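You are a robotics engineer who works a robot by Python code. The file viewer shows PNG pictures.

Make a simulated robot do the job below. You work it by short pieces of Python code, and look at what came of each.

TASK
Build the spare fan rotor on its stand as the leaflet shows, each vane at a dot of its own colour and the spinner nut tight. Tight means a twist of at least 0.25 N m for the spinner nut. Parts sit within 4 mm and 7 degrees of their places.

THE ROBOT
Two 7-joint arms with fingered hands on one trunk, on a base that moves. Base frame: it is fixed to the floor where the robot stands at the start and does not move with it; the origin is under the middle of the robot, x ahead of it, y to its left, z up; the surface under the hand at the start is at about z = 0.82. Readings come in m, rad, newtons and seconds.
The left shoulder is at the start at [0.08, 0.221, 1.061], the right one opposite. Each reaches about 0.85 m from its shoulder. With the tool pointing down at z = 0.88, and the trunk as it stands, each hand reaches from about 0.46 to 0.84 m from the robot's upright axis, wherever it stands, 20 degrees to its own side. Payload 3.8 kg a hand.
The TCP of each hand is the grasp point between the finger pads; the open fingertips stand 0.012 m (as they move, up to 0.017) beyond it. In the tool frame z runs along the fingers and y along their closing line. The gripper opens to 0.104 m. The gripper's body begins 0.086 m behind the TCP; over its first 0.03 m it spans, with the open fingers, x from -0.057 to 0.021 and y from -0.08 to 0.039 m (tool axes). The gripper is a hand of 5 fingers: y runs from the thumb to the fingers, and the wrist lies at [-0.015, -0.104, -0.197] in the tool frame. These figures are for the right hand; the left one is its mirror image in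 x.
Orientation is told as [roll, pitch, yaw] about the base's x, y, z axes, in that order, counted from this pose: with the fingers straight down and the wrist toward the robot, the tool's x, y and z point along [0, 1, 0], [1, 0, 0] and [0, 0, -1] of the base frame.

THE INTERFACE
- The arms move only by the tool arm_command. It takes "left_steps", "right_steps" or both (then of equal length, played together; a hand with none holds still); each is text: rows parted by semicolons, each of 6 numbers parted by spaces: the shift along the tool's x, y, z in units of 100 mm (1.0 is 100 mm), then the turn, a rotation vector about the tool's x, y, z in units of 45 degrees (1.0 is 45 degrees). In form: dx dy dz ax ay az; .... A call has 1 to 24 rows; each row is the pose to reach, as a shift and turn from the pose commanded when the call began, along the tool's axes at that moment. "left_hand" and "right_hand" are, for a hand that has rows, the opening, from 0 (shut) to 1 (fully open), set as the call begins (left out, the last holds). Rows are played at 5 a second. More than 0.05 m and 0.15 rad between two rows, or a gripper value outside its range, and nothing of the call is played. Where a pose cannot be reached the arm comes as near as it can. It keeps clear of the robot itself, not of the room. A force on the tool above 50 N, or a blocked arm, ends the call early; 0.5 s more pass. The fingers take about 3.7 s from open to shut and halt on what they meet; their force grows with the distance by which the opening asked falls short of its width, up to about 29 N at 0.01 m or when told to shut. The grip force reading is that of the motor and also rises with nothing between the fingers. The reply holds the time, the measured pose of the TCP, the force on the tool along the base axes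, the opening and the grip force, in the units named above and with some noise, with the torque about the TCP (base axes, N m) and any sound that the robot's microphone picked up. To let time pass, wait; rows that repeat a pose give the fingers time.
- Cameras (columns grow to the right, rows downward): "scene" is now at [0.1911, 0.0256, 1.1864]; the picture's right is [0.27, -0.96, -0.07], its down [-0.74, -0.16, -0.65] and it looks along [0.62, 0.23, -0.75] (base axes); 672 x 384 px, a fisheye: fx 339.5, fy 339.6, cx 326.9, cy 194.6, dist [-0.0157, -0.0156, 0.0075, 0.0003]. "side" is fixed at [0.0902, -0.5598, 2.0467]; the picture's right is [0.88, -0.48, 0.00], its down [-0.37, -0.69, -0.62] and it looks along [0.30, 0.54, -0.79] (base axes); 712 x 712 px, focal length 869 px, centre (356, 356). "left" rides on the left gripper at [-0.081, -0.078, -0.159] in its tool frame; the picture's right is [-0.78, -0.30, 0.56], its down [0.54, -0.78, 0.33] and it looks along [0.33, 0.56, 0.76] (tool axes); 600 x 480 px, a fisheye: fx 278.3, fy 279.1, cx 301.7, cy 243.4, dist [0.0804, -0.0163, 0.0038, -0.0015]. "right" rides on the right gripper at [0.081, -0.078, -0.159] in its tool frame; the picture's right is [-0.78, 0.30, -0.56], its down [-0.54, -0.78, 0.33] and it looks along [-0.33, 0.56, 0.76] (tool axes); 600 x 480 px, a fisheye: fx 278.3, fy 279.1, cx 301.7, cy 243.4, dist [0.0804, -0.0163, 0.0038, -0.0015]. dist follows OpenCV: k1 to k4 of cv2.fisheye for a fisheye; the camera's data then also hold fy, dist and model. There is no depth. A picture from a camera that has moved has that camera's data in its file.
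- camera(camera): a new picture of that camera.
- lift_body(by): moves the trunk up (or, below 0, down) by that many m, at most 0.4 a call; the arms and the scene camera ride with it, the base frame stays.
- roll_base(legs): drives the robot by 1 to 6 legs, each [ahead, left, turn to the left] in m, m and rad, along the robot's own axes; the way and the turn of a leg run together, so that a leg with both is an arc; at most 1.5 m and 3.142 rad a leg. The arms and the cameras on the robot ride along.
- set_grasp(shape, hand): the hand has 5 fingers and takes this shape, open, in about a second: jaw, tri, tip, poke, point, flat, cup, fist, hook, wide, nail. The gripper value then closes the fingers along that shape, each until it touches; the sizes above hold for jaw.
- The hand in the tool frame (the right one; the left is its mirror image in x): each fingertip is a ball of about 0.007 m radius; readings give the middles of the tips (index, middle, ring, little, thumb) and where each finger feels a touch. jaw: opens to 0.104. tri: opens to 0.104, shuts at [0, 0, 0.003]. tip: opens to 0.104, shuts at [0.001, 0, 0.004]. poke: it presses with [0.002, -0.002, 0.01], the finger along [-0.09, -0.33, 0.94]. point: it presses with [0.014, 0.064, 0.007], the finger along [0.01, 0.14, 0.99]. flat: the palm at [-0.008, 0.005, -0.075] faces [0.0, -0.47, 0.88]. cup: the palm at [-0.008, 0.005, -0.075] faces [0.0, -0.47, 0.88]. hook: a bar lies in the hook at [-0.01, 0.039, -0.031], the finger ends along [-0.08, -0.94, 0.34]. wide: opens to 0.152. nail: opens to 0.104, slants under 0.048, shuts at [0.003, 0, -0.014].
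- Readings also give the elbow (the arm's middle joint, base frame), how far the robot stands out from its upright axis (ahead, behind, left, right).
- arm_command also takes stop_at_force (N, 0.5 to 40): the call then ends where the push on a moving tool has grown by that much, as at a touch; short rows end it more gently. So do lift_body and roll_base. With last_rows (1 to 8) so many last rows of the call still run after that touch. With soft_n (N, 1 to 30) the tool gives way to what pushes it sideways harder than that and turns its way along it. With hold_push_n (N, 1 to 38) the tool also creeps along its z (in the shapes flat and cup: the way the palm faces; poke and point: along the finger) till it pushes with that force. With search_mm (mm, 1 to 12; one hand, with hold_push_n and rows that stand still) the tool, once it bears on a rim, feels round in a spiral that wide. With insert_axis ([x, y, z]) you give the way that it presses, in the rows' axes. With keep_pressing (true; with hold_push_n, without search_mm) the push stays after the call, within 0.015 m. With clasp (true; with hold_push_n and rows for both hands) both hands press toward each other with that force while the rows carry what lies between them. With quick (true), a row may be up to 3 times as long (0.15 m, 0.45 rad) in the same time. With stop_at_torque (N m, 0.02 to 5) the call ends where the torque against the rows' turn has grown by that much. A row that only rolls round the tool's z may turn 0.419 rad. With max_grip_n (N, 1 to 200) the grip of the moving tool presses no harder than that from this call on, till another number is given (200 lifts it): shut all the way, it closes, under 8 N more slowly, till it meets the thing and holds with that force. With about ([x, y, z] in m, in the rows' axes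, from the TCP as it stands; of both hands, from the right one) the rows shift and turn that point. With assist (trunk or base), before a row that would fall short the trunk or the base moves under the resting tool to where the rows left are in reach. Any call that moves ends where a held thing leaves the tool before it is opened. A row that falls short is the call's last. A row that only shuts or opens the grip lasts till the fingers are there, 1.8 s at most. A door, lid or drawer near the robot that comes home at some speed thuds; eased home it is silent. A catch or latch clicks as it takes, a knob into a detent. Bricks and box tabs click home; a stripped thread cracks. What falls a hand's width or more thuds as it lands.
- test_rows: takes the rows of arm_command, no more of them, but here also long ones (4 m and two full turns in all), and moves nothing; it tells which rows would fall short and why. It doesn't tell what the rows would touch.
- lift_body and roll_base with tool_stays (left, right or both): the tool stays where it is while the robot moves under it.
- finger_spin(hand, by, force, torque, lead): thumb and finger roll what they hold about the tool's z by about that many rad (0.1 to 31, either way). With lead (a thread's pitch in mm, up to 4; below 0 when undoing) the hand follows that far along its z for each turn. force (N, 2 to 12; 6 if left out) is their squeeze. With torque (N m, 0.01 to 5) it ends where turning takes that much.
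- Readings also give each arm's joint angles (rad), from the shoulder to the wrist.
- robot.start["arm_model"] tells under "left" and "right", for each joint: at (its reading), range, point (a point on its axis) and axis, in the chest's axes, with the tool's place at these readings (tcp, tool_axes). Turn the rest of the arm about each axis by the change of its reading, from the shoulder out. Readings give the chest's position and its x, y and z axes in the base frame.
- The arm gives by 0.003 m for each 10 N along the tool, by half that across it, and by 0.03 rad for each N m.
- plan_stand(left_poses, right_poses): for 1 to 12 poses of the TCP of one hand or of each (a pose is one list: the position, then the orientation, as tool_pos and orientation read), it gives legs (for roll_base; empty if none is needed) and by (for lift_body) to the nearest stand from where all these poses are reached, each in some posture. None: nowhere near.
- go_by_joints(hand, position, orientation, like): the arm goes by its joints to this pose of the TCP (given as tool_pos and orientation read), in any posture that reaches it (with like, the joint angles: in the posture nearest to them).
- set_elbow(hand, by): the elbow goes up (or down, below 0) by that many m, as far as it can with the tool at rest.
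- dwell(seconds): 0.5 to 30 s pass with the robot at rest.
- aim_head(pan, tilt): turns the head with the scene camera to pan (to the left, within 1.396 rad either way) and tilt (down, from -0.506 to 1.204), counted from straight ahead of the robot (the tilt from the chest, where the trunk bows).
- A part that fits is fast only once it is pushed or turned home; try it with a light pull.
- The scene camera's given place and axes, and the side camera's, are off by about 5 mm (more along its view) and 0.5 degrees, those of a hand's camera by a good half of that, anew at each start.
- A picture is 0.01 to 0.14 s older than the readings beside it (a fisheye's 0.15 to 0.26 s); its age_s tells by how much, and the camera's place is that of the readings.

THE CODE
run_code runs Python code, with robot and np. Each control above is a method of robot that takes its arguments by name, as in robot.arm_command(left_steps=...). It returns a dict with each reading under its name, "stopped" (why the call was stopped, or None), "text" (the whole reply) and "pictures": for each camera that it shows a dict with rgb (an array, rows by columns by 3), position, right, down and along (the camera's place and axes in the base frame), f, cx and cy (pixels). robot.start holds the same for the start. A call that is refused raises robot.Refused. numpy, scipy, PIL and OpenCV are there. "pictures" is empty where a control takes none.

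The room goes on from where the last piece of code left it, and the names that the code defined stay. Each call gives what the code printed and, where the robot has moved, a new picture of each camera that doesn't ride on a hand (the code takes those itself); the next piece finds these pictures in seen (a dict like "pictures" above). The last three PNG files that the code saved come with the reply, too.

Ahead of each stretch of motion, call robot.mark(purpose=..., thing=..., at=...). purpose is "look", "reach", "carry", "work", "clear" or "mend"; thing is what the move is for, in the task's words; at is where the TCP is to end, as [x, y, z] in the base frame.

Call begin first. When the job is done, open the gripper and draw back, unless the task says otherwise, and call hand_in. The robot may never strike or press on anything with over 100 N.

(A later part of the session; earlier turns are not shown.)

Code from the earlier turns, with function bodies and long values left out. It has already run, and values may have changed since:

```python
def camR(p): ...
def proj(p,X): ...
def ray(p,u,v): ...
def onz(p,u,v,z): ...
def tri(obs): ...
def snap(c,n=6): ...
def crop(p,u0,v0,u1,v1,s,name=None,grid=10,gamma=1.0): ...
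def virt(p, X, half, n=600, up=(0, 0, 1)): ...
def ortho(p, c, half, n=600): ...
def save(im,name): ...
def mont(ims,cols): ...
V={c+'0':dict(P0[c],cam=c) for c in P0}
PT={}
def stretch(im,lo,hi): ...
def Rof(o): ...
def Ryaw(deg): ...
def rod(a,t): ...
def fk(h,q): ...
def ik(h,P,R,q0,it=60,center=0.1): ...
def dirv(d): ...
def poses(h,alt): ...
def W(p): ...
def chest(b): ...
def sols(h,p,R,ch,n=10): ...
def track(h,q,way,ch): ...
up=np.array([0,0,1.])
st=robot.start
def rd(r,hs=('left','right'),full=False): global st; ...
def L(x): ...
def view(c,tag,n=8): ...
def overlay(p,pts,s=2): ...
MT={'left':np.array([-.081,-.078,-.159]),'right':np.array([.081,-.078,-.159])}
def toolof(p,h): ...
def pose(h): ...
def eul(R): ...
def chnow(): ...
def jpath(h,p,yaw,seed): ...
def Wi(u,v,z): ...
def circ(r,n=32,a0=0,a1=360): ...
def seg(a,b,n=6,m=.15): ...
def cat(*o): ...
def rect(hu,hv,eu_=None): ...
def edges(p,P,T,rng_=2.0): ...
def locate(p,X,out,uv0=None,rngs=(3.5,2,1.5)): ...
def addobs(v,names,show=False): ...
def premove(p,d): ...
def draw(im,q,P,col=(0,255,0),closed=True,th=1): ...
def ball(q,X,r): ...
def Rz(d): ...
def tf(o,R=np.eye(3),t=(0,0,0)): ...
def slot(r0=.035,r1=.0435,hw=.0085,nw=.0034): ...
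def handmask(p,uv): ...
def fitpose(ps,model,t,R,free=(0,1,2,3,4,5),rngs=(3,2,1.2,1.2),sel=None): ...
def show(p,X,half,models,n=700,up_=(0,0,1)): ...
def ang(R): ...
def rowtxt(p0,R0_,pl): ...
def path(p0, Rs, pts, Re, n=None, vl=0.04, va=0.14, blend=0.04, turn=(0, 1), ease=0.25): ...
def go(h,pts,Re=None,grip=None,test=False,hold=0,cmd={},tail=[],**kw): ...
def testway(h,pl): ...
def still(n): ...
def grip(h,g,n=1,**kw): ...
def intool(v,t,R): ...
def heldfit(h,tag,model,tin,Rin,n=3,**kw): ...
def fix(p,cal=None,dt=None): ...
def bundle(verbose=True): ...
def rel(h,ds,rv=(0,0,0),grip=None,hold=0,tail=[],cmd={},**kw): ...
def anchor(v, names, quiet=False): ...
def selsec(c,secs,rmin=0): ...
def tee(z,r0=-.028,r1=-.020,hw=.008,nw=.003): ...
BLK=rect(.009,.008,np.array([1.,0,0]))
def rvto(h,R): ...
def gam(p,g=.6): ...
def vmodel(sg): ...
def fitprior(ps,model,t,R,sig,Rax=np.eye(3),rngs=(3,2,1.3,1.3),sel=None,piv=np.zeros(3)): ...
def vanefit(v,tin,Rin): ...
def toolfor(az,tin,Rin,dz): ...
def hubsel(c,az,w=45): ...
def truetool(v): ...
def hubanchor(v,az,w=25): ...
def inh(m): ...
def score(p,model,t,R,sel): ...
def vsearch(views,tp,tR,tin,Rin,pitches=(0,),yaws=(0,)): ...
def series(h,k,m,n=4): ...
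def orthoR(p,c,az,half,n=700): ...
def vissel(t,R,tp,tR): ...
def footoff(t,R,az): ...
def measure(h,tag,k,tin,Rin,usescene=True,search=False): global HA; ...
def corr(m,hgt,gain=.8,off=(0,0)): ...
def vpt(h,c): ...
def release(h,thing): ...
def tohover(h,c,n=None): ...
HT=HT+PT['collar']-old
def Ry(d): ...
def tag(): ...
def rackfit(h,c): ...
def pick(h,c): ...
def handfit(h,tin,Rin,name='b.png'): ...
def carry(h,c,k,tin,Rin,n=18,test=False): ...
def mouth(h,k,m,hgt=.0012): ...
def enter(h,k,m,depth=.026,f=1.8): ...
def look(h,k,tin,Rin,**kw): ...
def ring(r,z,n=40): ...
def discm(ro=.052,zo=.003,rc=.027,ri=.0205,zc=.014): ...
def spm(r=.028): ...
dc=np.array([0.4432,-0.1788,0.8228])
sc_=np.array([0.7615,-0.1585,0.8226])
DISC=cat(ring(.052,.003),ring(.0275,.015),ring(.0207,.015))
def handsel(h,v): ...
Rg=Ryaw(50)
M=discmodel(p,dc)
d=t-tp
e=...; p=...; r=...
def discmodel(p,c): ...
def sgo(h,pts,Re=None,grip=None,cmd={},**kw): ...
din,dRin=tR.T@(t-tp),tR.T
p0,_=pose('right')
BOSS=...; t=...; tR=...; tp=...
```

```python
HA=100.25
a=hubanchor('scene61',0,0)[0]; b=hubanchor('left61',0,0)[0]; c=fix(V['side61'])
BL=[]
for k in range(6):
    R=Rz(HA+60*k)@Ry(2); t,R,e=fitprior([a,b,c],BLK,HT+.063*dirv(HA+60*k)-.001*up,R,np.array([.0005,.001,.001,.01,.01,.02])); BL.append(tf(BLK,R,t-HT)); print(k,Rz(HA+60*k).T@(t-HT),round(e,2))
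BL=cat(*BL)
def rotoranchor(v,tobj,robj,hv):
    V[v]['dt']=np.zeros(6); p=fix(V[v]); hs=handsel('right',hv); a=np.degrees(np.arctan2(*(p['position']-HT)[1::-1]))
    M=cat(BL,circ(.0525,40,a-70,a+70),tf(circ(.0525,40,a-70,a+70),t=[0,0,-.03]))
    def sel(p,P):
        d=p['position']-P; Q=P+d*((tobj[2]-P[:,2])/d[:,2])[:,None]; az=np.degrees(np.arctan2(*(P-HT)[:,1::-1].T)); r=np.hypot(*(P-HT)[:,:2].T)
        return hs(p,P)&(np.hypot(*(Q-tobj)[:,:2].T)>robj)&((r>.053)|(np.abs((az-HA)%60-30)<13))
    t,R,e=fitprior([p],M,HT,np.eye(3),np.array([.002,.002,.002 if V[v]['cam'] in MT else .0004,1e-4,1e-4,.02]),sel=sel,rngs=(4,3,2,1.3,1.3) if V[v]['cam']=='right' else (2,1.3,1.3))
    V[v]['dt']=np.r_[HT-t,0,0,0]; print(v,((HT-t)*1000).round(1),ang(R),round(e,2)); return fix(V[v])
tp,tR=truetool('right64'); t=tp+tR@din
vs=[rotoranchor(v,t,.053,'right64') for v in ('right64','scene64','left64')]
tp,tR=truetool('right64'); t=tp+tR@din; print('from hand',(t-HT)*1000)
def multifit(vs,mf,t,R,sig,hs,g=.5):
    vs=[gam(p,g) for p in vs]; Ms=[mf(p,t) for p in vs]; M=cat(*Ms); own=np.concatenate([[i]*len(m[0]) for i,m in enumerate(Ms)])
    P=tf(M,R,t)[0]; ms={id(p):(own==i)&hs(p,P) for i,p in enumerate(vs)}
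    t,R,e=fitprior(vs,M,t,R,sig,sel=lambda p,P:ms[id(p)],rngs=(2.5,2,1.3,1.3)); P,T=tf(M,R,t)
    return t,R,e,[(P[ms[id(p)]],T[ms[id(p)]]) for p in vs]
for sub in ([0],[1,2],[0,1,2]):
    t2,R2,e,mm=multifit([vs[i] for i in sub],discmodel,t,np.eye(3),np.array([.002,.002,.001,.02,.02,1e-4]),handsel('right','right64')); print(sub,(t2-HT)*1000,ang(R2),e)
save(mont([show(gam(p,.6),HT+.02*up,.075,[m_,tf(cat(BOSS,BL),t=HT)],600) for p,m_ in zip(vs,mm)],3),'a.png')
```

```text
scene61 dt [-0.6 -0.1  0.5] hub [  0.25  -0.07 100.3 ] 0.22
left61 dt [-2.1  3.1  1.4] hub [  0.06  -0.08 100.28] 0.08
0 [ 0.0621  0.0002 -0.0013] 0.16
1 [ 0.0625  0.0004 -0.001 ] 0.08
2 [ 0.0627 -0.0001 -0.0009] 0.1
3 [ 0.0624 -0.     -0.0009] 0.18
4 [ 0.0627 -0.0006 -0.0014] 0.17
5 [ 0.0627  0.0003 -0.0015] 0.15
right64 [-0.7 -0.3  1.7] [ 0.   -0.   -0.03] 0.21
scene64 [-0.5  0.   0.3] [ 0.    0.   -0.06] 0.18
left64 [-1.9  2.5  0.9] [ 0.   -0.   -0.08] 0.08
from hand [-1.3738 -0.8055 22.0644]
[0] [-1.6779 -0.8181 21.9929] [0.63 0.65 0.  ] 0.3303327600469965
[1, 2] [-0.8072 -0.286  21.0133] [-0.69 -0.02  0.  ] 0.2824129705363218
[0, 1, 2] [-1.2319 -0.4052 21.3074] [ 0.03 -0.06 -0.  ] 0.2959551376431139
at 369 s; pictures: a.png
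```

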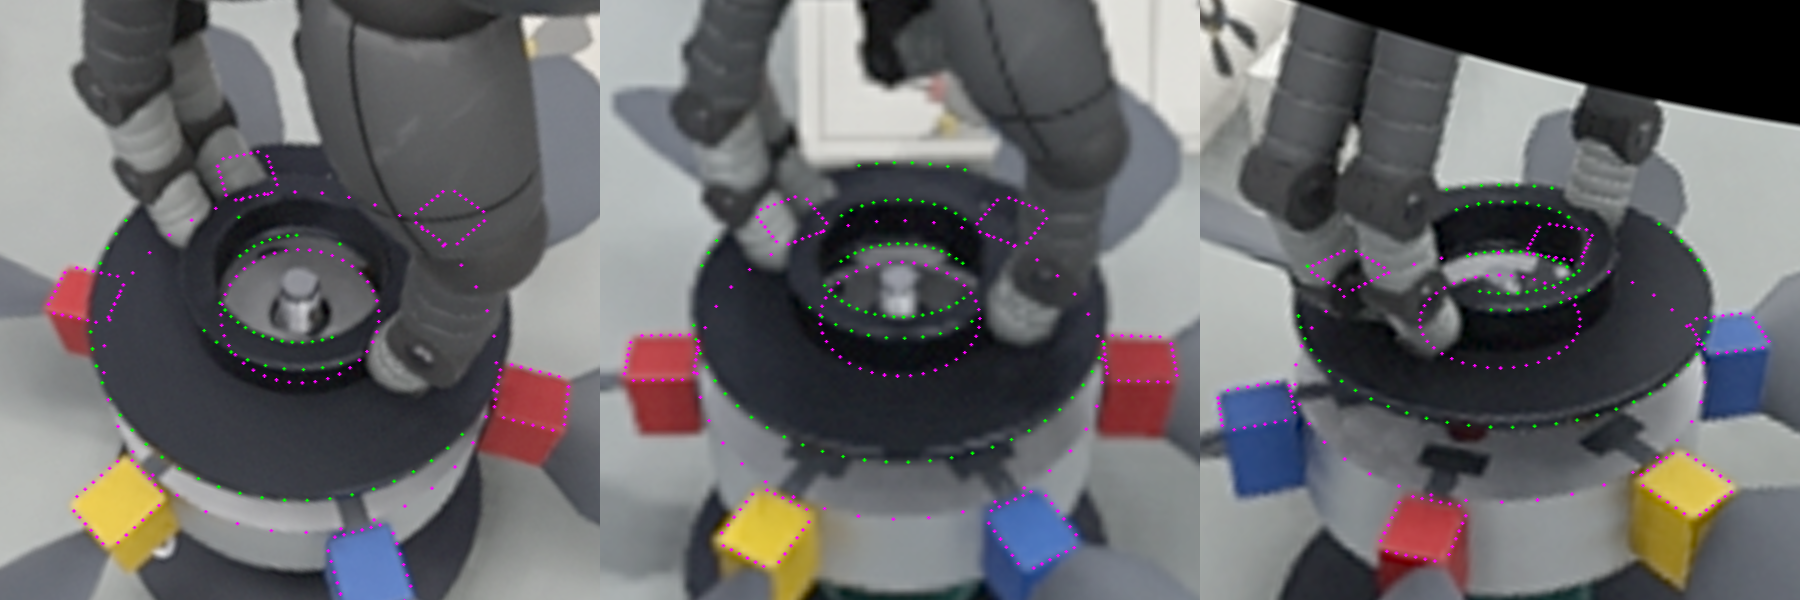

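```python
def zrows(h,d,zs,**kw):
    p0,Rs=pose(h); return rd(robot.arm_command(**{h+'_steps':rowtxt(p0,Rs,[(p0+np.array([d[0],d[1],z]),Rs) for z in zs])},**kw),[h])
def lookdisc():
    g=tag()+'d'
    for c in ['right','scene','left']: view(c,g,1)
    tp,tR=truetool('right'+g); t=tp+tR@din
    vs=[rotoranchor(v+g,t,.053,'right'+g) for v in ('right','scene','left')]
    tp,tR=truetool('right'+g); t=tp+tR@din
    t2,R2,e,mm=multifit(vs,discmodel,t,np.eye(3),np.array([.002,.002,.001,.03,.03,1e-4]),handsel('right','right'+g)); print('disc',(t2-HT)*1000,ang(R2),e)
    save(mont([show(gam(p,.6),HT+.01*up,.075,[m_],600) for p,m_ in zip(vs,mm)],3),'a.png'); return t2,R2
zrows('right',[.0012,.0004],-np.array([1.5,3.5,5,6.2,7.2,8.2,9.5,11,14,17,20,22,24,26])/1000,stop_at_force=2.5)
t2,R2=lookdisc()
```

```text
t 371.8 stopped: stopped in row 12 (right hand): the force on the tool changed by as much as was asked; the commanded pose now lies on the row's line, as far along as the tool got
   right_touch : [[0.0079, 0.026, 0.0042], [-0.0069, 0.0273, 0.0039], None, None, [-0.0002, -0.0271, 0.0032]]
   right joints allow a turn about the tool's z of : [3.142, -3.142]
   stopped in row 12 (right hand) : the force on the tool changed by as much as was asked; the commanded pose now lies on the row's line, as far along as the tool got
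right [0.4226 0.263  0.9365] [ 0.4  0.2 70. ] F [0.1, -0.2, -0.6] T [-0.02, -0.01, 0.02] open 0.0487 10.0 q [ 2.4   0.72 -1.96  2.1   1.78 -0.76  0.31]
right56d [-0.1 -0.6  0.3] [0.   0.   0.09] 0.2
scene56d [-0.4 -0.1  0.2] [-0.    0.    0.08] 0.2
left56d [-1.5  2.4  0.5] [ 0.   -0.    0.04] 0.08
disc [-0.1108 -0.4382  1.578 ] [-0.36 -0.47  0.  ] 0.28787689552339313
at 372 s; pictures: scene, side, a.png
```

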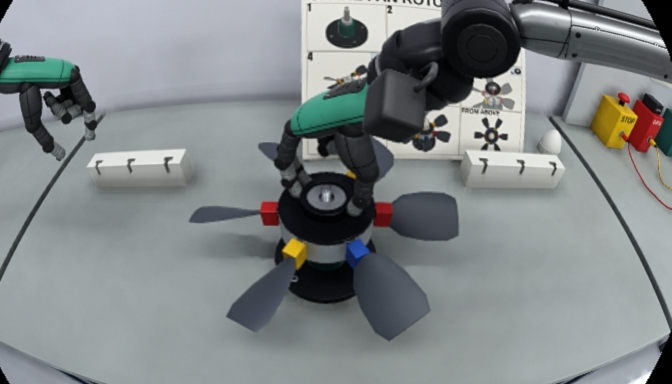

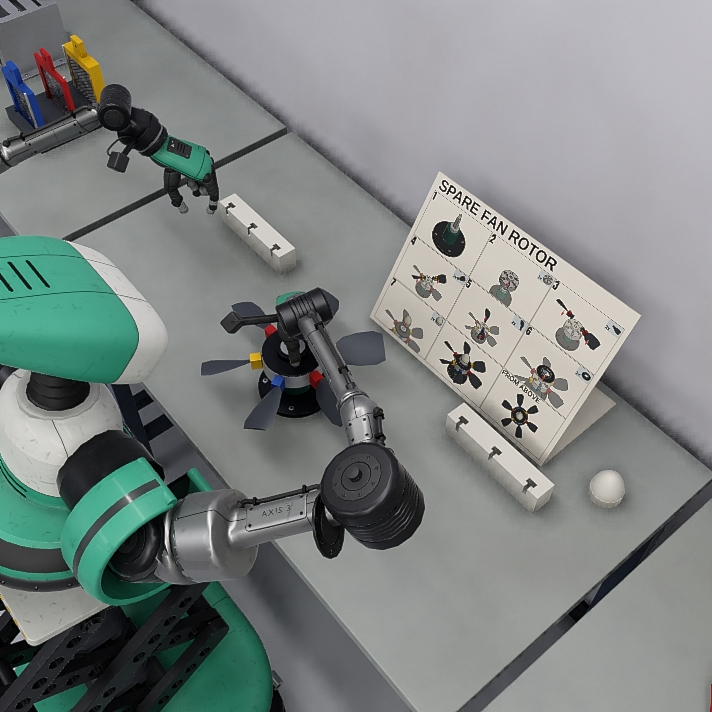

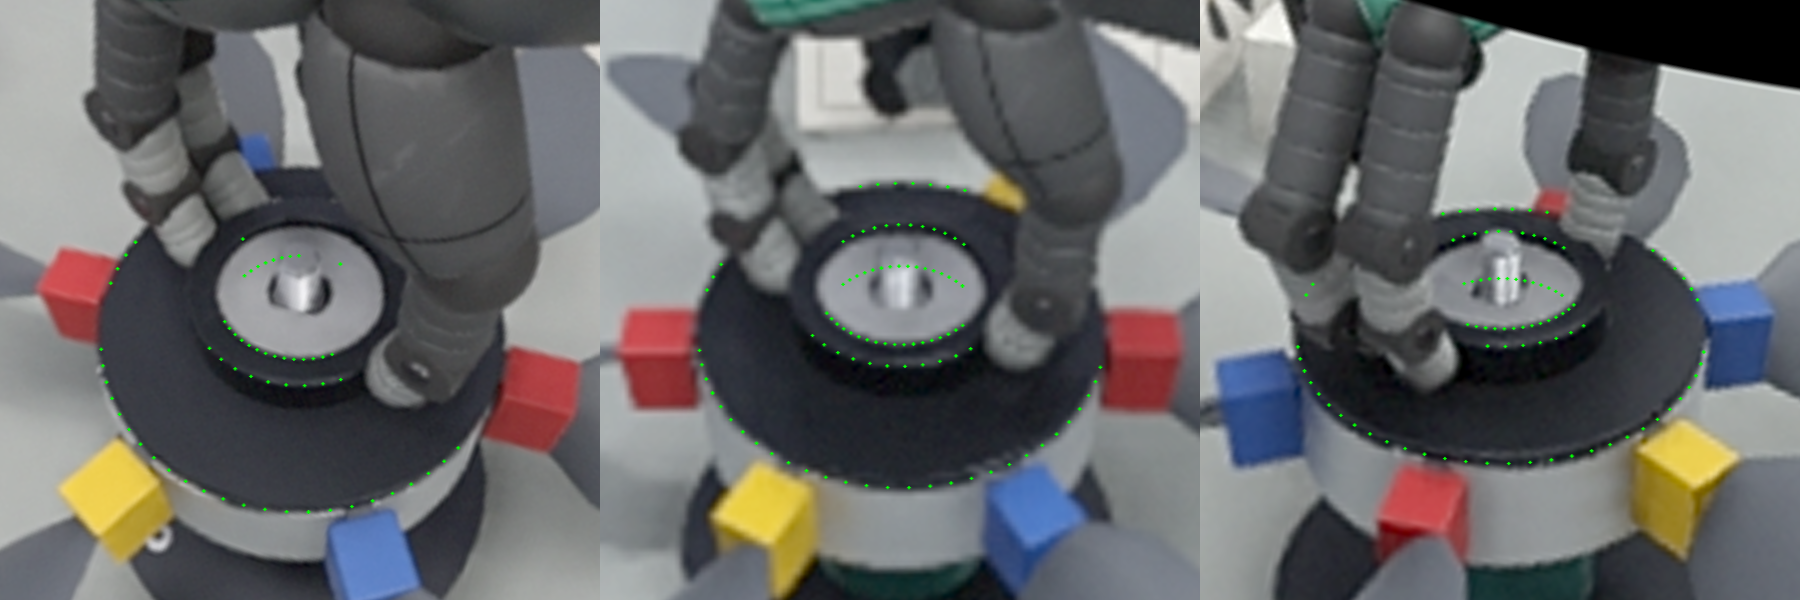

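```python
robot.mark(purpose='work',thing='cover disc',at=L(HT+.0125*up))
zrows('right',[0,0],[-.001,-.002,-.003,-.004],stop_at_force=4)
p0,_=pose('right'); robot.mark(purpose='clear',thing='cover disc',at=L(p0+.06*up))
grip('right',.68,1); assert st['right_opening']>.062
robot.mark(purpose='reach',thing='spinner nut',at=L(sc_+.0145*up)); print(W(sc_))
if sgo('right',[np.r_[p0[:2],1.0],Wi(.12,-.39,.985),sc_+.085*up],Ryaw(25),blend=.045,turn=(.1,.9),n=20):
    for c in ['right','scene','left','side']: view(c,'70',3)
    def spmodel(p,c):
        a=np.degrees(np.arctan2(*(p['position']-c)[1::-1]))
        arc=lambda r,z,a0,a1,n: tf(circ(r,n,a+a0,a+a1),t=[0,0,z])
        return cat(arc(.027,0,-80,84,24),arc(.027,.0175,-80,84,24))
    save(show(fix(V['right70']),sc_+.02*up,.06,[tf(spmodel(fix(V['right70']),sc_),t=sc_)],800),'a.png')
    save(mont([gam(virt(fix(V[v]),HT,.09,700),.6)['rgb'] for v in ('scene70','left70')],2),'b.png')
```

```text
t 373.0 stopped: stopped in row 4 (right hand): the force on the tool changed by as much as was asked; the commanded pose now lies on the row's line, as far along as the tool got
   right_touch : [[0.0094, 0.0265, 0.0037], [-0.0074, 0.0269, 0.0037], None, None, [0.0017, -0.0268, 0.0034]]
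   right joints allow a turn about the tool's z of : [3.142, -3.142]
   stopped in row 4 (right hand) : the force on the tool changed by as much as was asked; the commanded pose now lies on the row's line, as far along as the tool got
right [0.4231 0.2631 0.9367] [ 0.4  0.1 70. ] F [-0.5, -0.1, -0.8] T [0.02, -0.02, -0.04] open 0.0476 9.9 q [ 2.4   0.73 -1.96  2.09  1.78 -0.76  0.31]
t 374.7 stopped: None
   left_mean force : [-0.17, 0.01, 0.01]
   right_mean force : [0.05, 0.03, 0.47]
   right_touch : [None, [-0.0114, 0.0437, 0.0118], None, None, None]
   right joints allow a turn about the tool's z of : [3.142, -3.142]
right [0.4226 0.2633 0.9365] [ 0.3  0.1 70. ] F [-0.3, 0.4, 0.6] T [0.04, -0.03, 0.0] open 0.071 0.1 q [ 2.4   0.73 -1.96  2.1   1.78 -0.76  0.31]
  tips [[0.0083, 0.0416, 0.0034], [-0.0084, 0.0438, 0.0042], [-0.0255, -0.006, -0.0557], [-0.0367, -0.0086, -0.0633], [-0.0003, -0.0432, 0.0034]]
[ 0.2544 -0.4778  0.8226]
t 379.3 stopped: None
   right joints allow a turn about the tool's z of : [1.745, -0.175]
right [ 0.763  -0.1586  0.9079] [ 0.2 -0.2 25.5] F [0.0, -0.8, -0.4] T [0.0, 0.0, 0.01] open 0.0701 0.0 q [ 2.02  0.84 -1.9   0.64  2.13 -1.   -0.56]
at 379 s; pictures: scene, side, a.png, b.png
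```

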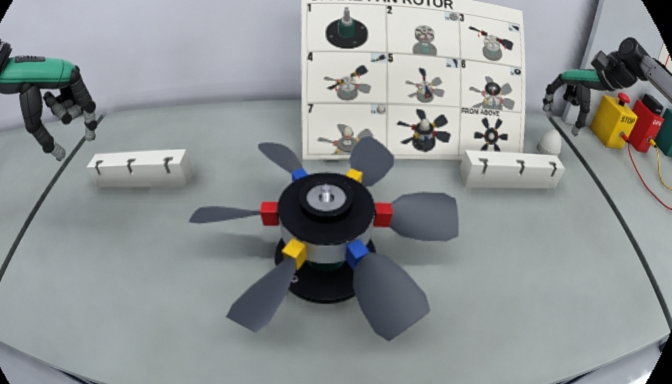

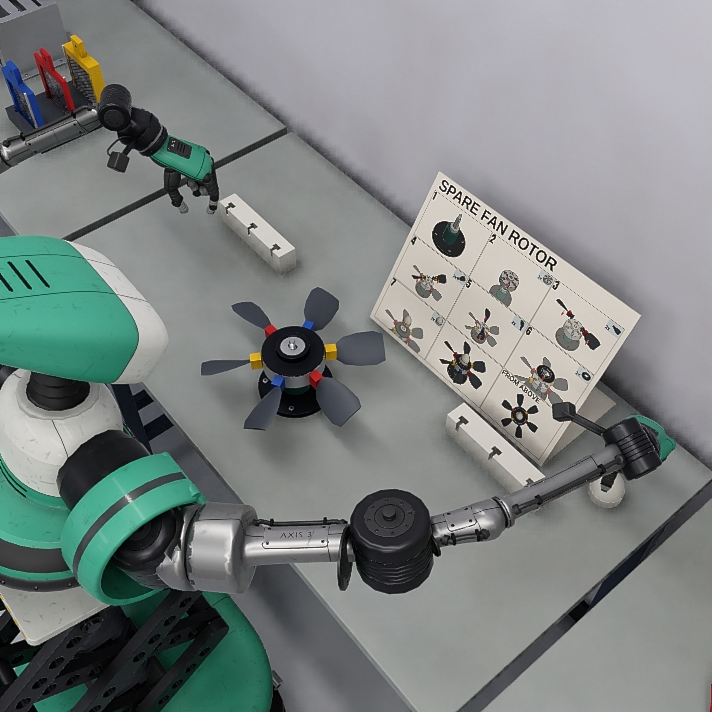

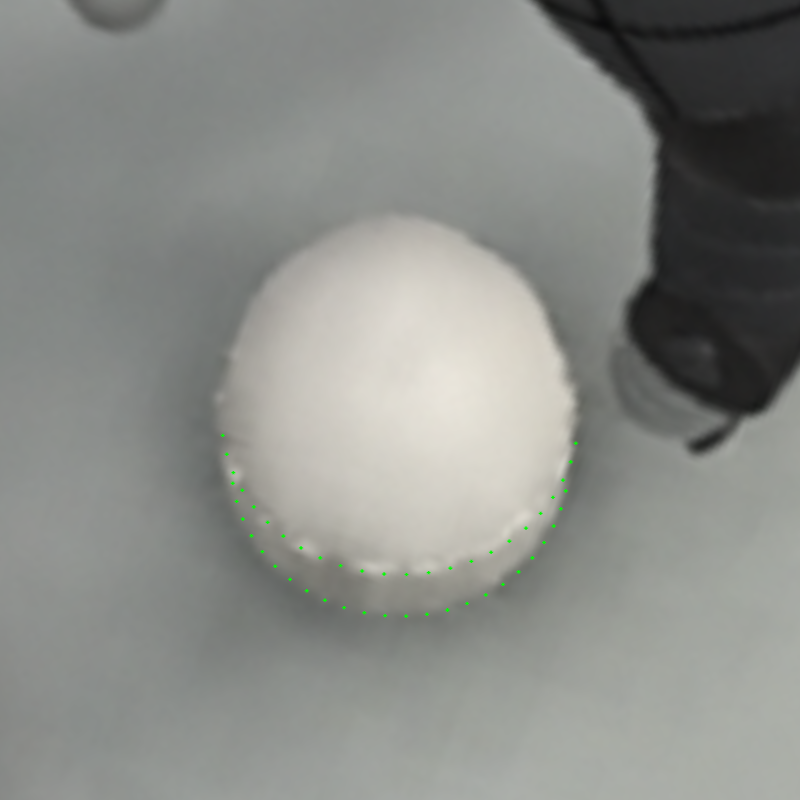

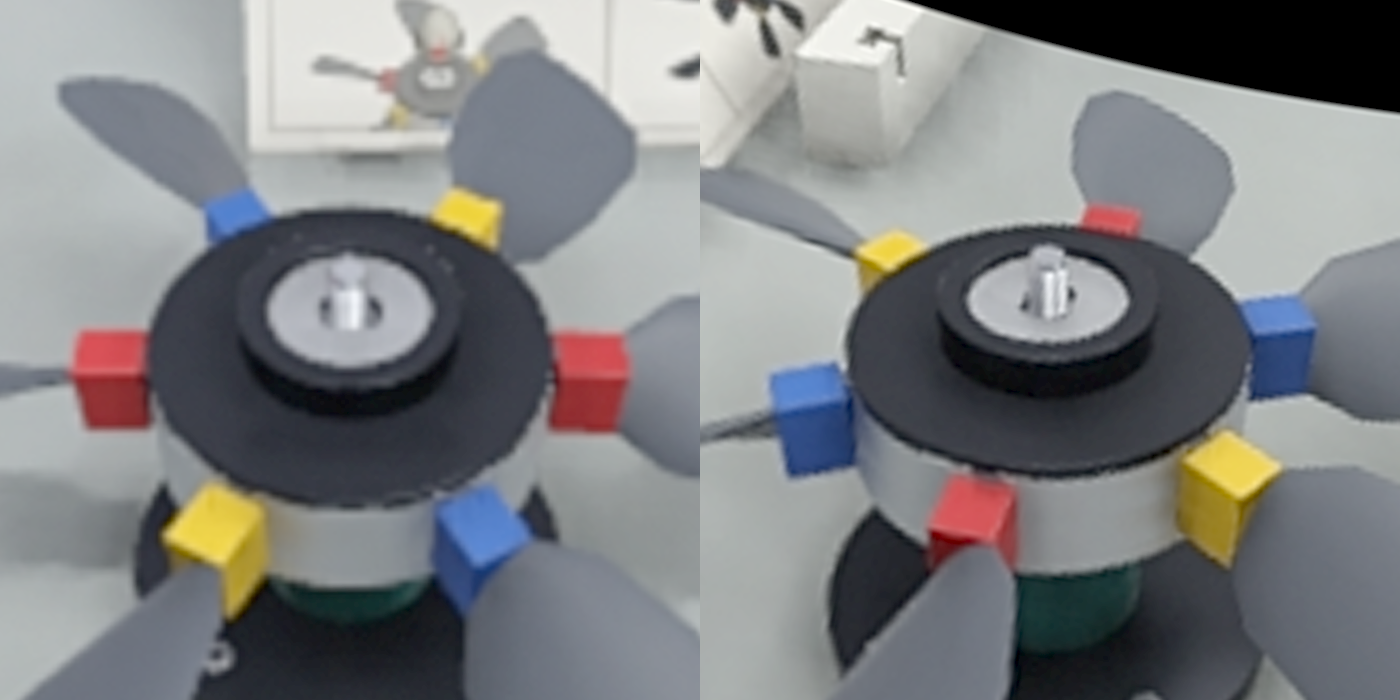

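```python
if sgo('right',[sc_+.0135*up],Ryaw(25),n=8):
    view('right','71',2); p=fix(V['right71']); tp,tR=truetool('right71')
    t,R,e=fitprior([p],spmodel(p,sc_),sc_,np.eye(3),np.array([.002,.002,.0007,1e-4,1e-4,1e-4]),sel=handsel('right','right71')); print(t,e,tR.T@(t-tp))
    a=show(p,sc_+.02*up,.06,[tf(spmodel(p,sc_),t=t)],700)
    if np.hypot(*(t-tp)[:2])<.0028:
        grip('right',0,3,max_grip_n=10)
    view('right','72',2); p=fix(V['right72']); tp,tR=truetool('right72')
    t,R,e=fitprior([p],spmodel(p,sc_),t,np.eye(3),np.array([.002,.002,.0007,1e-4,1e-4,1e-4]),sel=handsel('right','right72')); print(t,e,tR.T@(t-tp))
    save(mont([a,show(p,sc_+.02*up,.06,[tf(spmodel(p,sc_),t=t)],700)],2),'a.png')
```

```text
t 381.3 stopped: None
   right joints allow a turn about the tool's z of : [1.745, -0.175]
right [ 0.7624 -0.1588  0.8366] [-0.4 -0.2 25. ] F [-0.7, 0.1, 1.2] T [0.03, -0.04, 0.01] open 0.0701 0.0 q [ 1.9   0.85 -1.92  0.68  2.17 -0.86 -0.59]
[ 0.7613 -0.1575  0.8224] 0.22694600704577883 [0.0007 0.0005 0.0141]
t 383.4 stopped: None
   left_mean force : [0.14, 0.03, -0.07]
   right_mean force : [0.11, 0.09, -0.19]
   right_touch : [[0.0082, 0.0259, 0.0036], [-0.0057, 0.0251, 0.0043], None, None, [0.0003, -0.0266, 0.0033]]
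   right joints allow a turn about the tool's z of : [1.745, -0.175]
right [ 0.7625 -0.1588  0.8364] [-0.4 -0.1 25. ] F [-0.4, -0.2, -0.4] T [-0.04, 0.02, 0.01] open 0.0462 10.1 q [ 1.9   0.85 -1.92  0.68  2.17 -0.86 -0.59]
  tips [[0.0086, 0.0298, 0.0043], [-0.0096, 0.0293, 0.0044], [-0.0247, -0.0074, -0.0619], [-0.0363, -0.0068, -0.0686], [-0.0002, -0.0321, 0.0031]]
[ 0.761  -0.1567  0.8222] 0.19761512733772607 [0.0016 0.0005 0.0141]
at 383 s; pictures: scene, side, a.png
```

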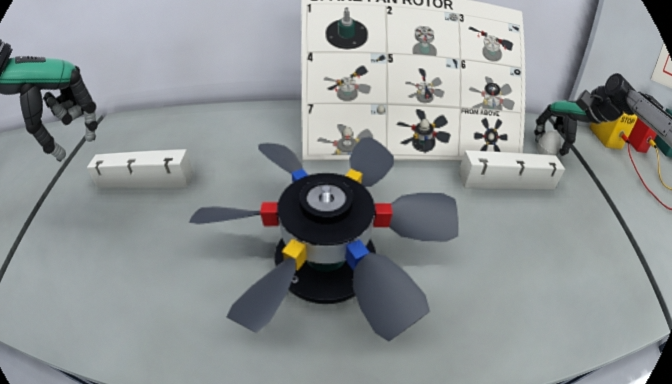

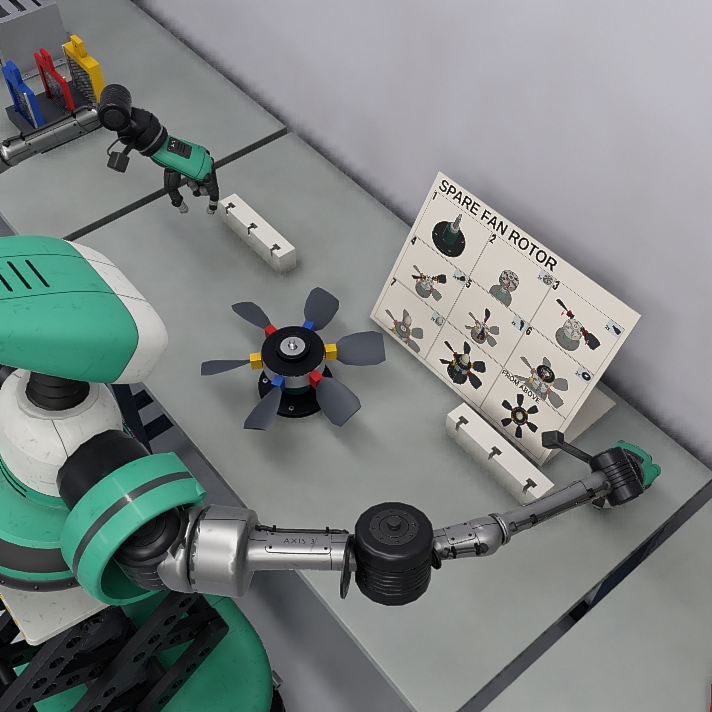

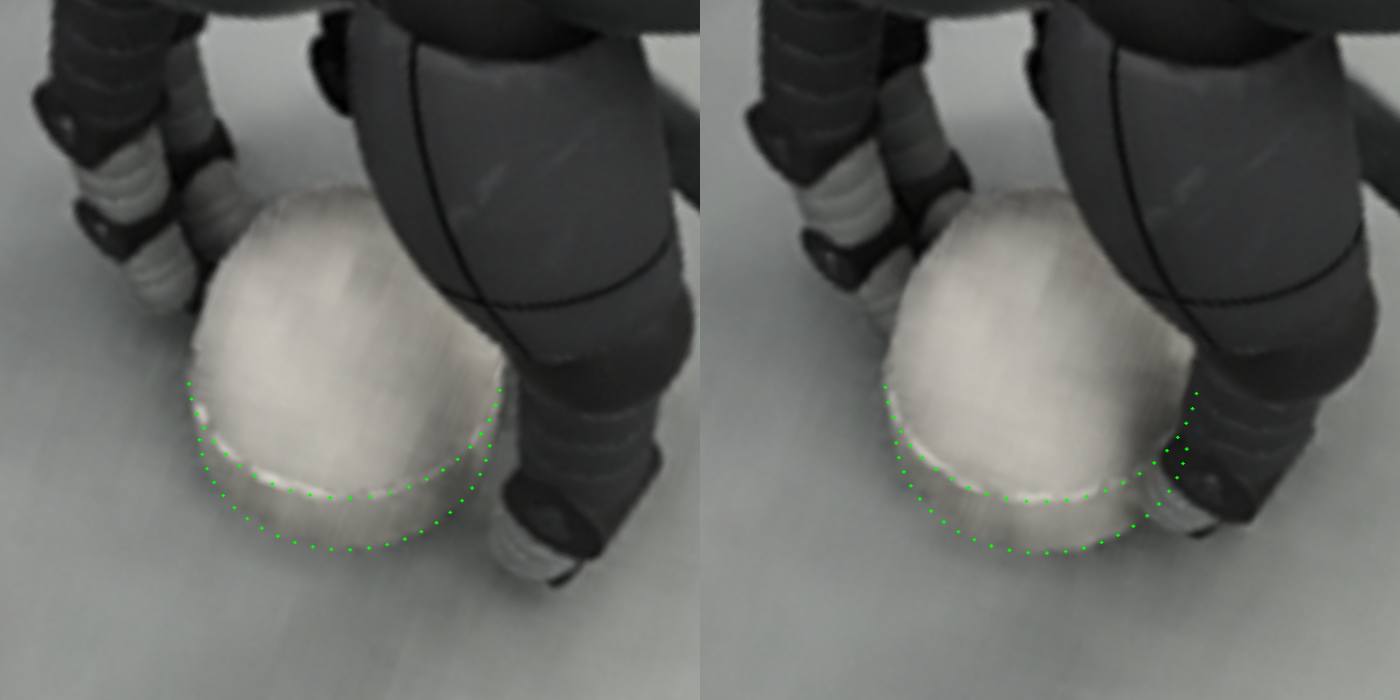

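```python
sin_,sRin=np.array([.001,0,.0141]),tR.T
robot.mark(purpose='carry',thing='spinner nut',at=L(np.r_[HT[:2],.96])); p0,_=pose('right'); Re=Ryaw(165); e_=np.r_[HT[:2],.955]-Re@sin_
if sgo('right',[np.r_[p0[:2],.945],Wi(.10,-.40,.99),e_+.025*up,e_],Re,blend=.05,turn=(.17,.95),n=24,va=.145,vl=.045):
    for c in ['right','scene','left','side']: view(c,'73',2)
    tp,tR=truetool('right73'); t=tp+tR@sin_
    vs=[rotoranchor(v+'73',t,.04,'right73') for v in ('right','scene','left')]
    tp,tR=truetool('right73'); t=tp+tR@sin_; print((t-HT)*1000)
    save(mont([show(p,HT+.04*up,.065,[tf(cat(spmodel(p,t),seg([0,0,.05],[0,0,.06],3,0)),t=t),tf(cat(BL,ring(.005,.0275,12)),t=HT)],750) for p in vs+[fix(V['side73'])]],2),'a.png')
```

```text
t 388.7 stopped: None
   right_touch : [[0.0077, 0.0262, 0.0039], [-0.0059, 0.0252, 0.0041], None, None, [-0.0003, -0.0253, 0.003]]
   right joints allow a turn about the tool's z of : [4.189, -1.396]
right [0.4242 0.2634 0.9701] [ -0.2  -0.4 164.8] F [-0.1, 0.2, -1.0] T [0.01, -0.02, -0.02] open 0.0462 10.1 q [ 2.11  0.34 -1.68  1.35  2.49 -1.68 -1.63]
right73 [-0.1 -2.2  1.6] [ 0.   -0.    0.15] 0.19
scene73 [-0.4 -0.2  0.1] [ 0.    0.   -0.01] 0.22
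left73 [-1.5  2.3  0.5] [ 0. -0.  0.] 0.08
[ 1.5614 -1.6145 36.092 ]
at 389 s; pictures: scene, side, a.png
```

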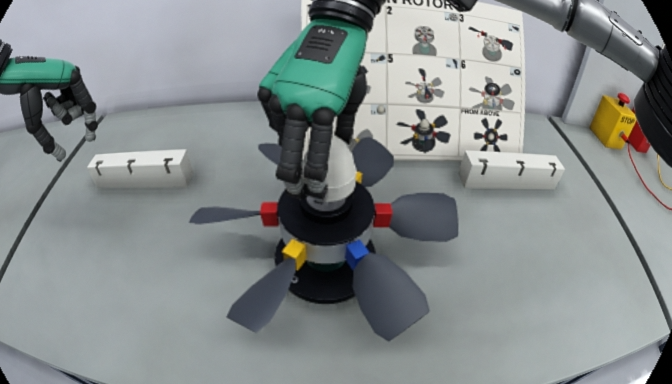

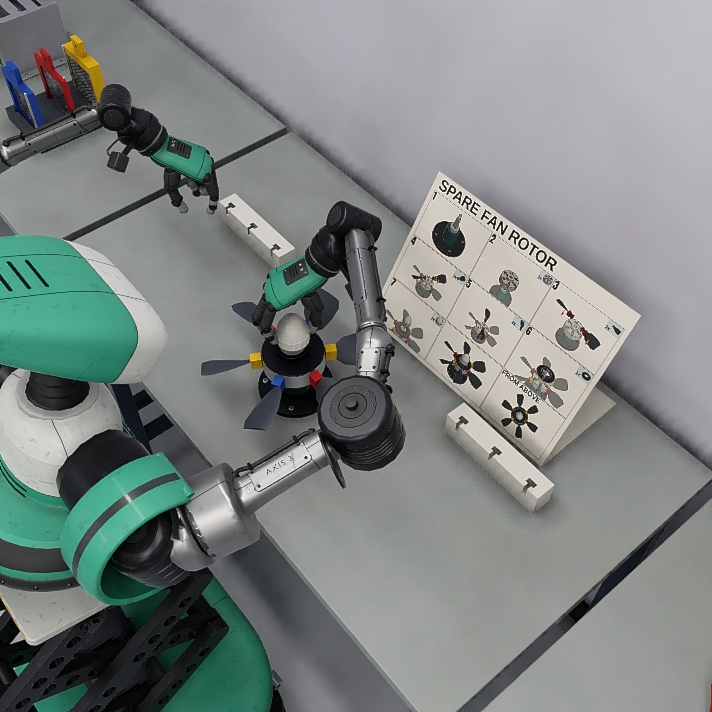

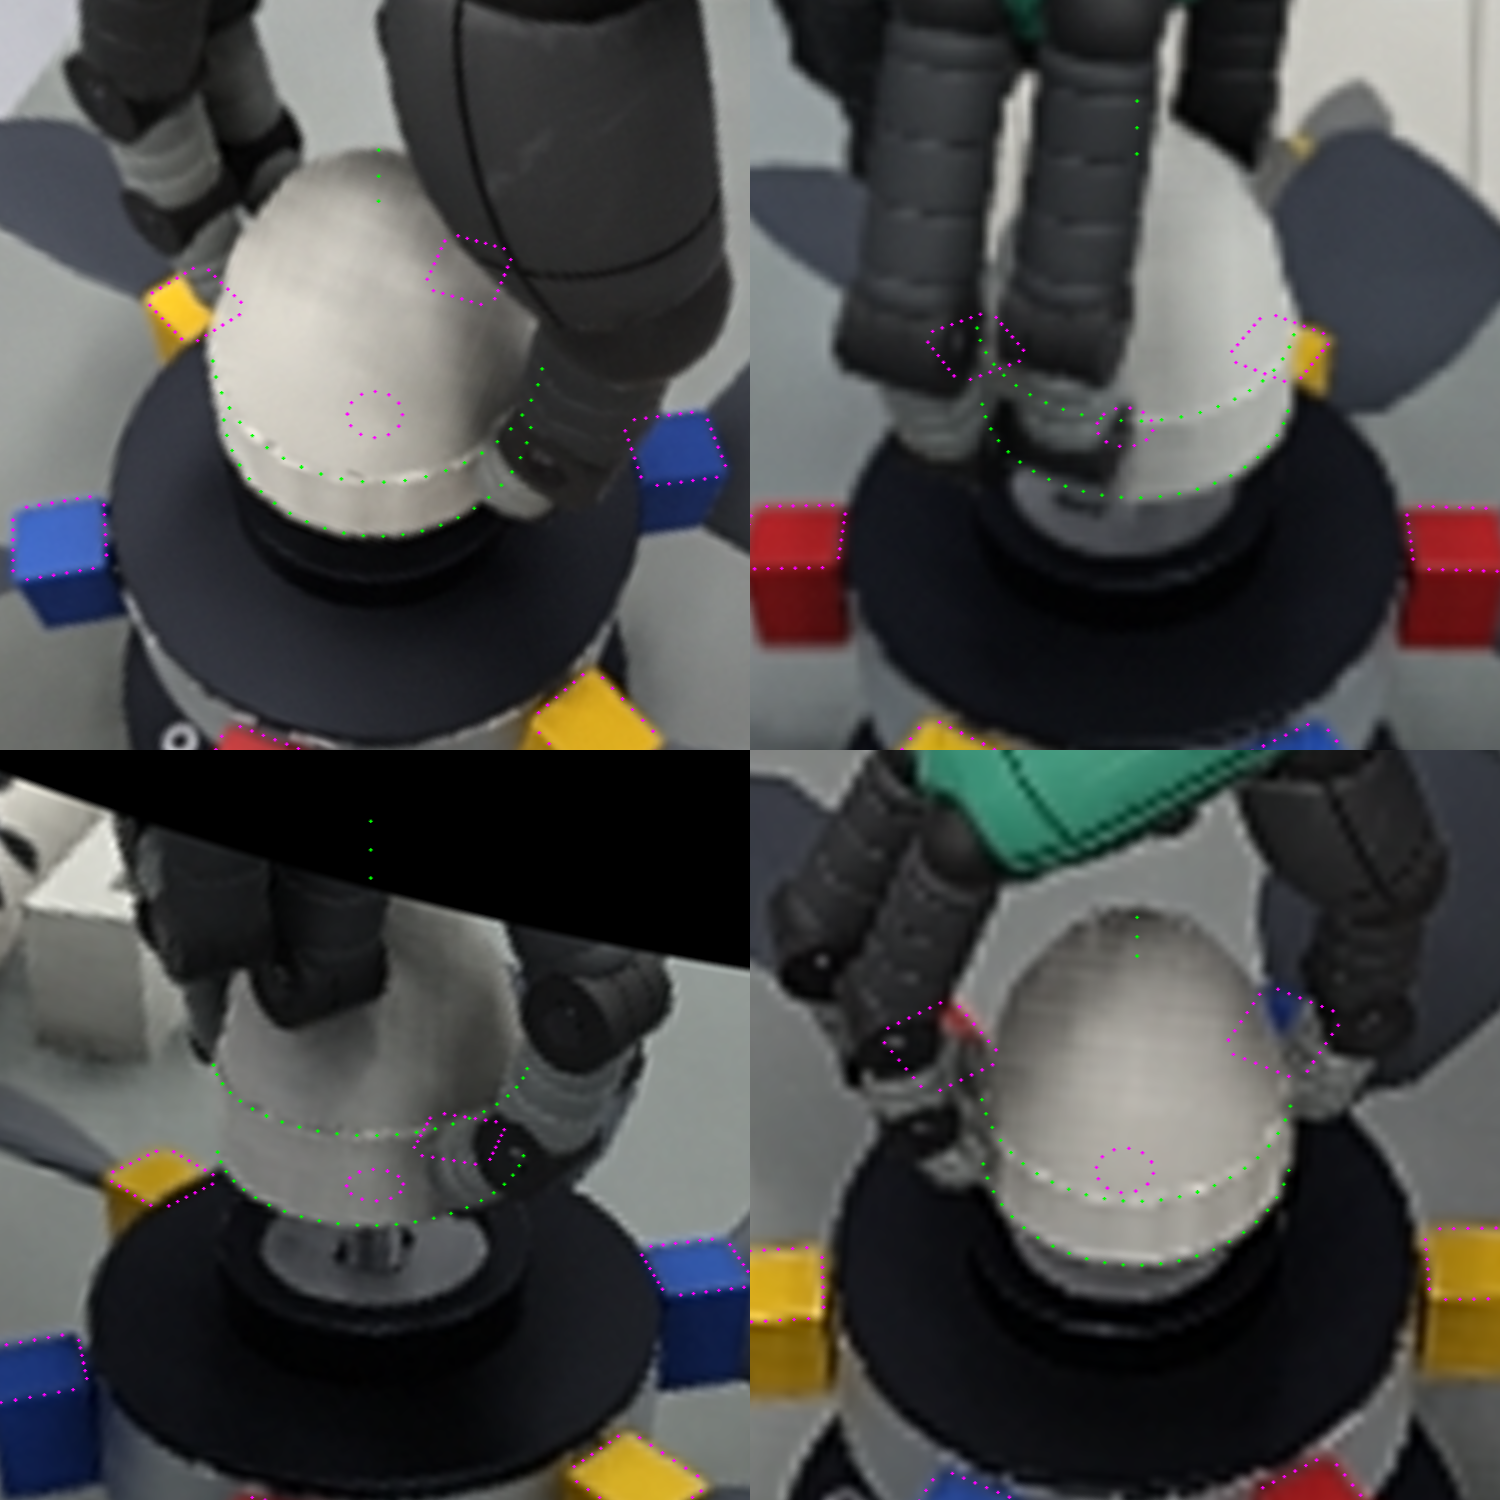

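```python
def spmodel2(p,c):
    a=np.degrees(np.arctan2(*(p['position']-c)[1::-1]))
    arc=lambda r,z,a0,a1,n: tf(circ(r,n,a+a0,a+a1),t=[0,0,z])
    return cat(arc(.0268,0,-80,84,36),*[seg(.0268*dirv(a+s),.0268*dirv(a+s)+.0175*up,6) for s in (-85,85)])
def lookspin(g=None):
    if g is None:
        g=tag()+'s'
        for c in ['right','scene','left','side']: view(c,g,1)
    V['right'+g]['dt']=np.zeros(6); tp,tR=truetool('right'+g); t=tp+tR@sin_
    vs=[rotoranchor(v+g,t,.04,'right'+g) for v in ('right','scene','left','side')]
    tp,tR=truetool('right'+g); t=tp+tR@sin_
    t2,R2,e,mm=multifit(vs,spmodel2,t,np.eye(3),np.array([.002,.002,.001,.01,.01,1e-4]),handsel('right','right'+g),g=1); print('tcp',((tp-HT)*1000).round(1),'nut',((t2-HT)*1000).round(2),ang(R2),round(e,2),'in tool',tR.T@(t2-tp))
    save(mont([show(gam(p,.8),HT+.03*up,.06,[m_],600) for p,m_ in zip(vs,mm)],2),'a.png'); return t2,R2,tp,tR
t2,R2,tp,tR=lookspin('73'); print((PT['tip']-HT)*1000)
d=(HT-t2)[:2]+[.0001,.0001]
if np.hypot(*d)<.004:
    zrows('right',d,-np.array([1.5,3.5,5.5,7,8.2,9.4,10.6,12,13.5,15,16.5,18,19.5,21])/1000,stop_at_force=2.5)
    t2,R2,tp,tR=lookspin()
```

```text
right73 [-0.1 -2.2  1.6] [ 0.   -0.    0.15] 0.19
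scene73 [-0.4 -0.2  0.1] [ 0.    0.   -0.01] 0.22
left73 [-1.5  2.3  0.5] [ 0. -0.  0.] 0.08
side73 [-0.2 -0.3  0.1] [-0.    0.    0.05] 0.18
tcp [ 1.9 -0.7 50.2] nut [ 0.85 -2.13 35.6 ] [-0.54  0.48 -0.  ] 0.19 in tool [0.0017 0.0005 0.0146]
[ 0.2923  0.2383 27.4801]
t 391.1 stopped: stopped in row 10 (right hand): the force on the tool changed by as much as was asked; the commanded pose now lies on the row's line, as far along as the tool got
   right_touch : [[0.0082, 0.0258, 0.0042], [-0.0059, 0.0245, 0.0042], None, None, [-0.0005, -0.0254, 0.0027]]
   right joints allow a turn about the tool's z of : [4.189, -1.396]
   stopped in row 10 (right hand) : the force on the tool changed by as much as was asked; the commanded pose now lies on the row's line, as far along as the tool got
right [0.4215 0.2647 0.96  ] [ -0.2  -0.3 165. ] F [-1.1, -1.2, -1.7] T [-0.02, -0.07, 0.0] open 0.0462 9.7 q [ 2.11  0.34 -1.71  1.37  2.5  -1.65 -1.65]
right57s [ 0.5 -1.   0.7] [ 0.   -0.    0.26] 0.2
scene57s [-0.7  0.   0.3] [ 0.  0. -0.] 0.2
left57s [-1.7  2.6  0.7] [0.   0.   0.03] 0.18
side57s [-0.2 -0.2  0.1] [-0.    0.    0.02] 0.17
tcp [ 1.   1.4 37.6] nut [-0.3  -0.02 22.8 ] [-0.18  0.2  -0.  ] 0.18 in tool [0.0018 0.0008 0.0148]
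at 391 s; pictures: scene, side, a.png
```

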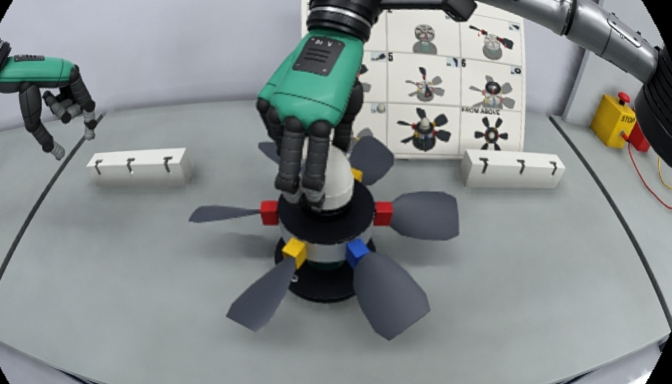

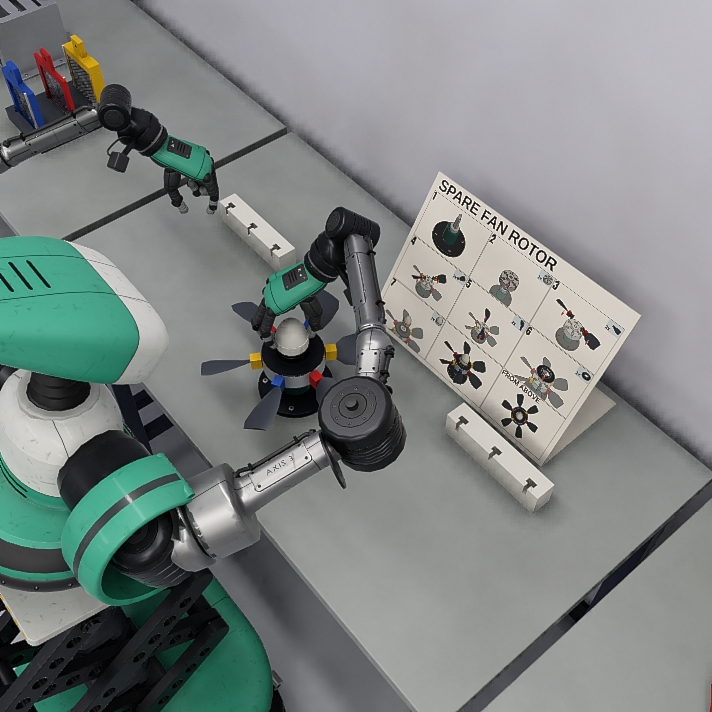

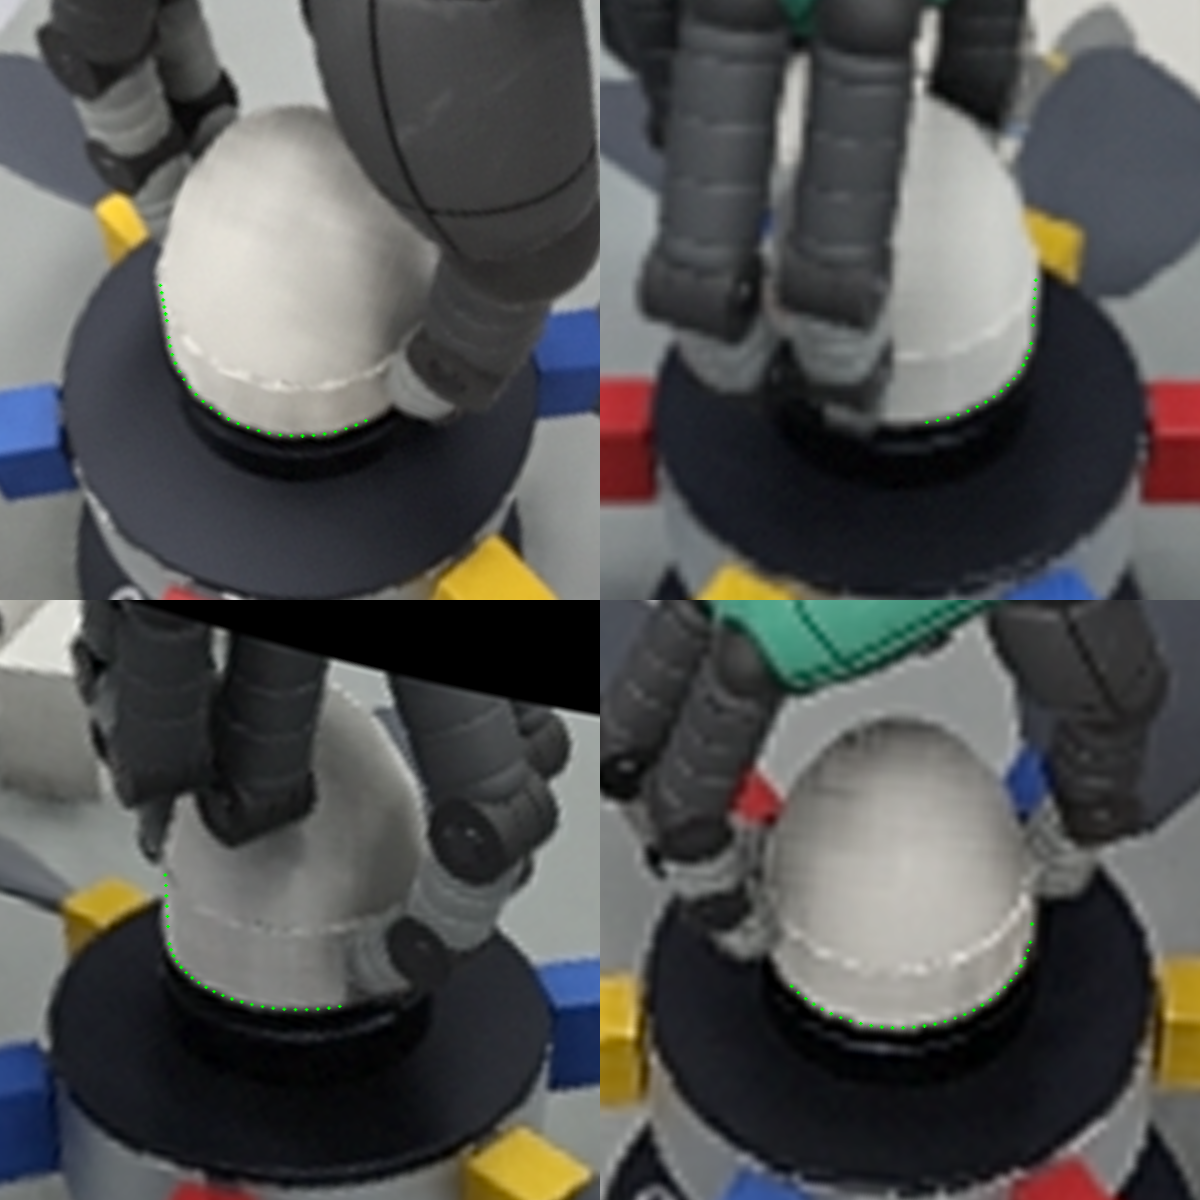

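```python
def rollrows(total,n,ease=.2,dz=0):
    tt=np.linspace(0,1,2001); pr=np.cumsum(np.minimum(1,np.minimum(tt,1-tt)/ease)); pr/=pr[-1]
    return '; '.join(f'0 0 {f*dz*10:.5f} 0 0 {f*total/(np.pi/4):.5f}' for f in np.interp(np.arange(1,n+1)/n,tt,pr))
sin_=np.array([.0017,.0006,.0147])
rows=rollrows(3.7,20); t_=robot.test_rows(right_steps=rows)['text']; print(t_)
if 'every row' in t_:
    robot.mark(purpose='work',thing='spinner nut',at=L(np.r_[HT[:2],.958]))
    rd(robot.arm_command(right_steps=rows,about=[.0015,.0005,0.],hold_push_n=3,stop_at_torque=.25),['right'])
    t2,R2,tp,tR=lookspin()
```

```text
every row is in reach
right fingertips at the last pose, as now bent (base frame): [[0.45, 0.249, 0.955], [0.437, 0.238, 0.955], [0.402, 0.25, 1.024], [0.392, 0.244, 1.03], [0.401, 0.288, 0.957]]
t 395.6 stopped: None
   right_touch : [[0.0071, 0.0252, 0.0044], [-0.0064, 0.0249, 0.0045], None, None, [0.0009, -0.0258, 0.002]]
   right joints allow a turn about the tool's z of : [1.222, -5.061]
right [0.4211 0.2615 0.9579] [  0.1   0.  -47. ] F [-2.0, -3.2, 2.0] T [-0.05, -0.04, -0.01] open 0.0451 10.2 q [ 2.76 -0.   -2.13  1.78  2.05 -1.52  2.38]
right58s [-0.2  0.8  0.2] [ 0.    0.   -0.63] 0.22
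scene58s [-1.  -0.1  0.3] [ 0.    0.   -0.04] 0.19
left58s [-2.   2.1  0.8] [0.   0.   0.03] 0.17
side58s [ 0.1 -0.3 -0. ] [-0.    0.    0.05] 0.19
tcp [-1.2  0.1 36.4] nut [ 0.46  0.13 21.52] [ 0.23 -0.27 -0.  ] 0.18 in tool [0.0013 0.0011 0.0149]
at 396 s; pictures: scene, side, a.png
```

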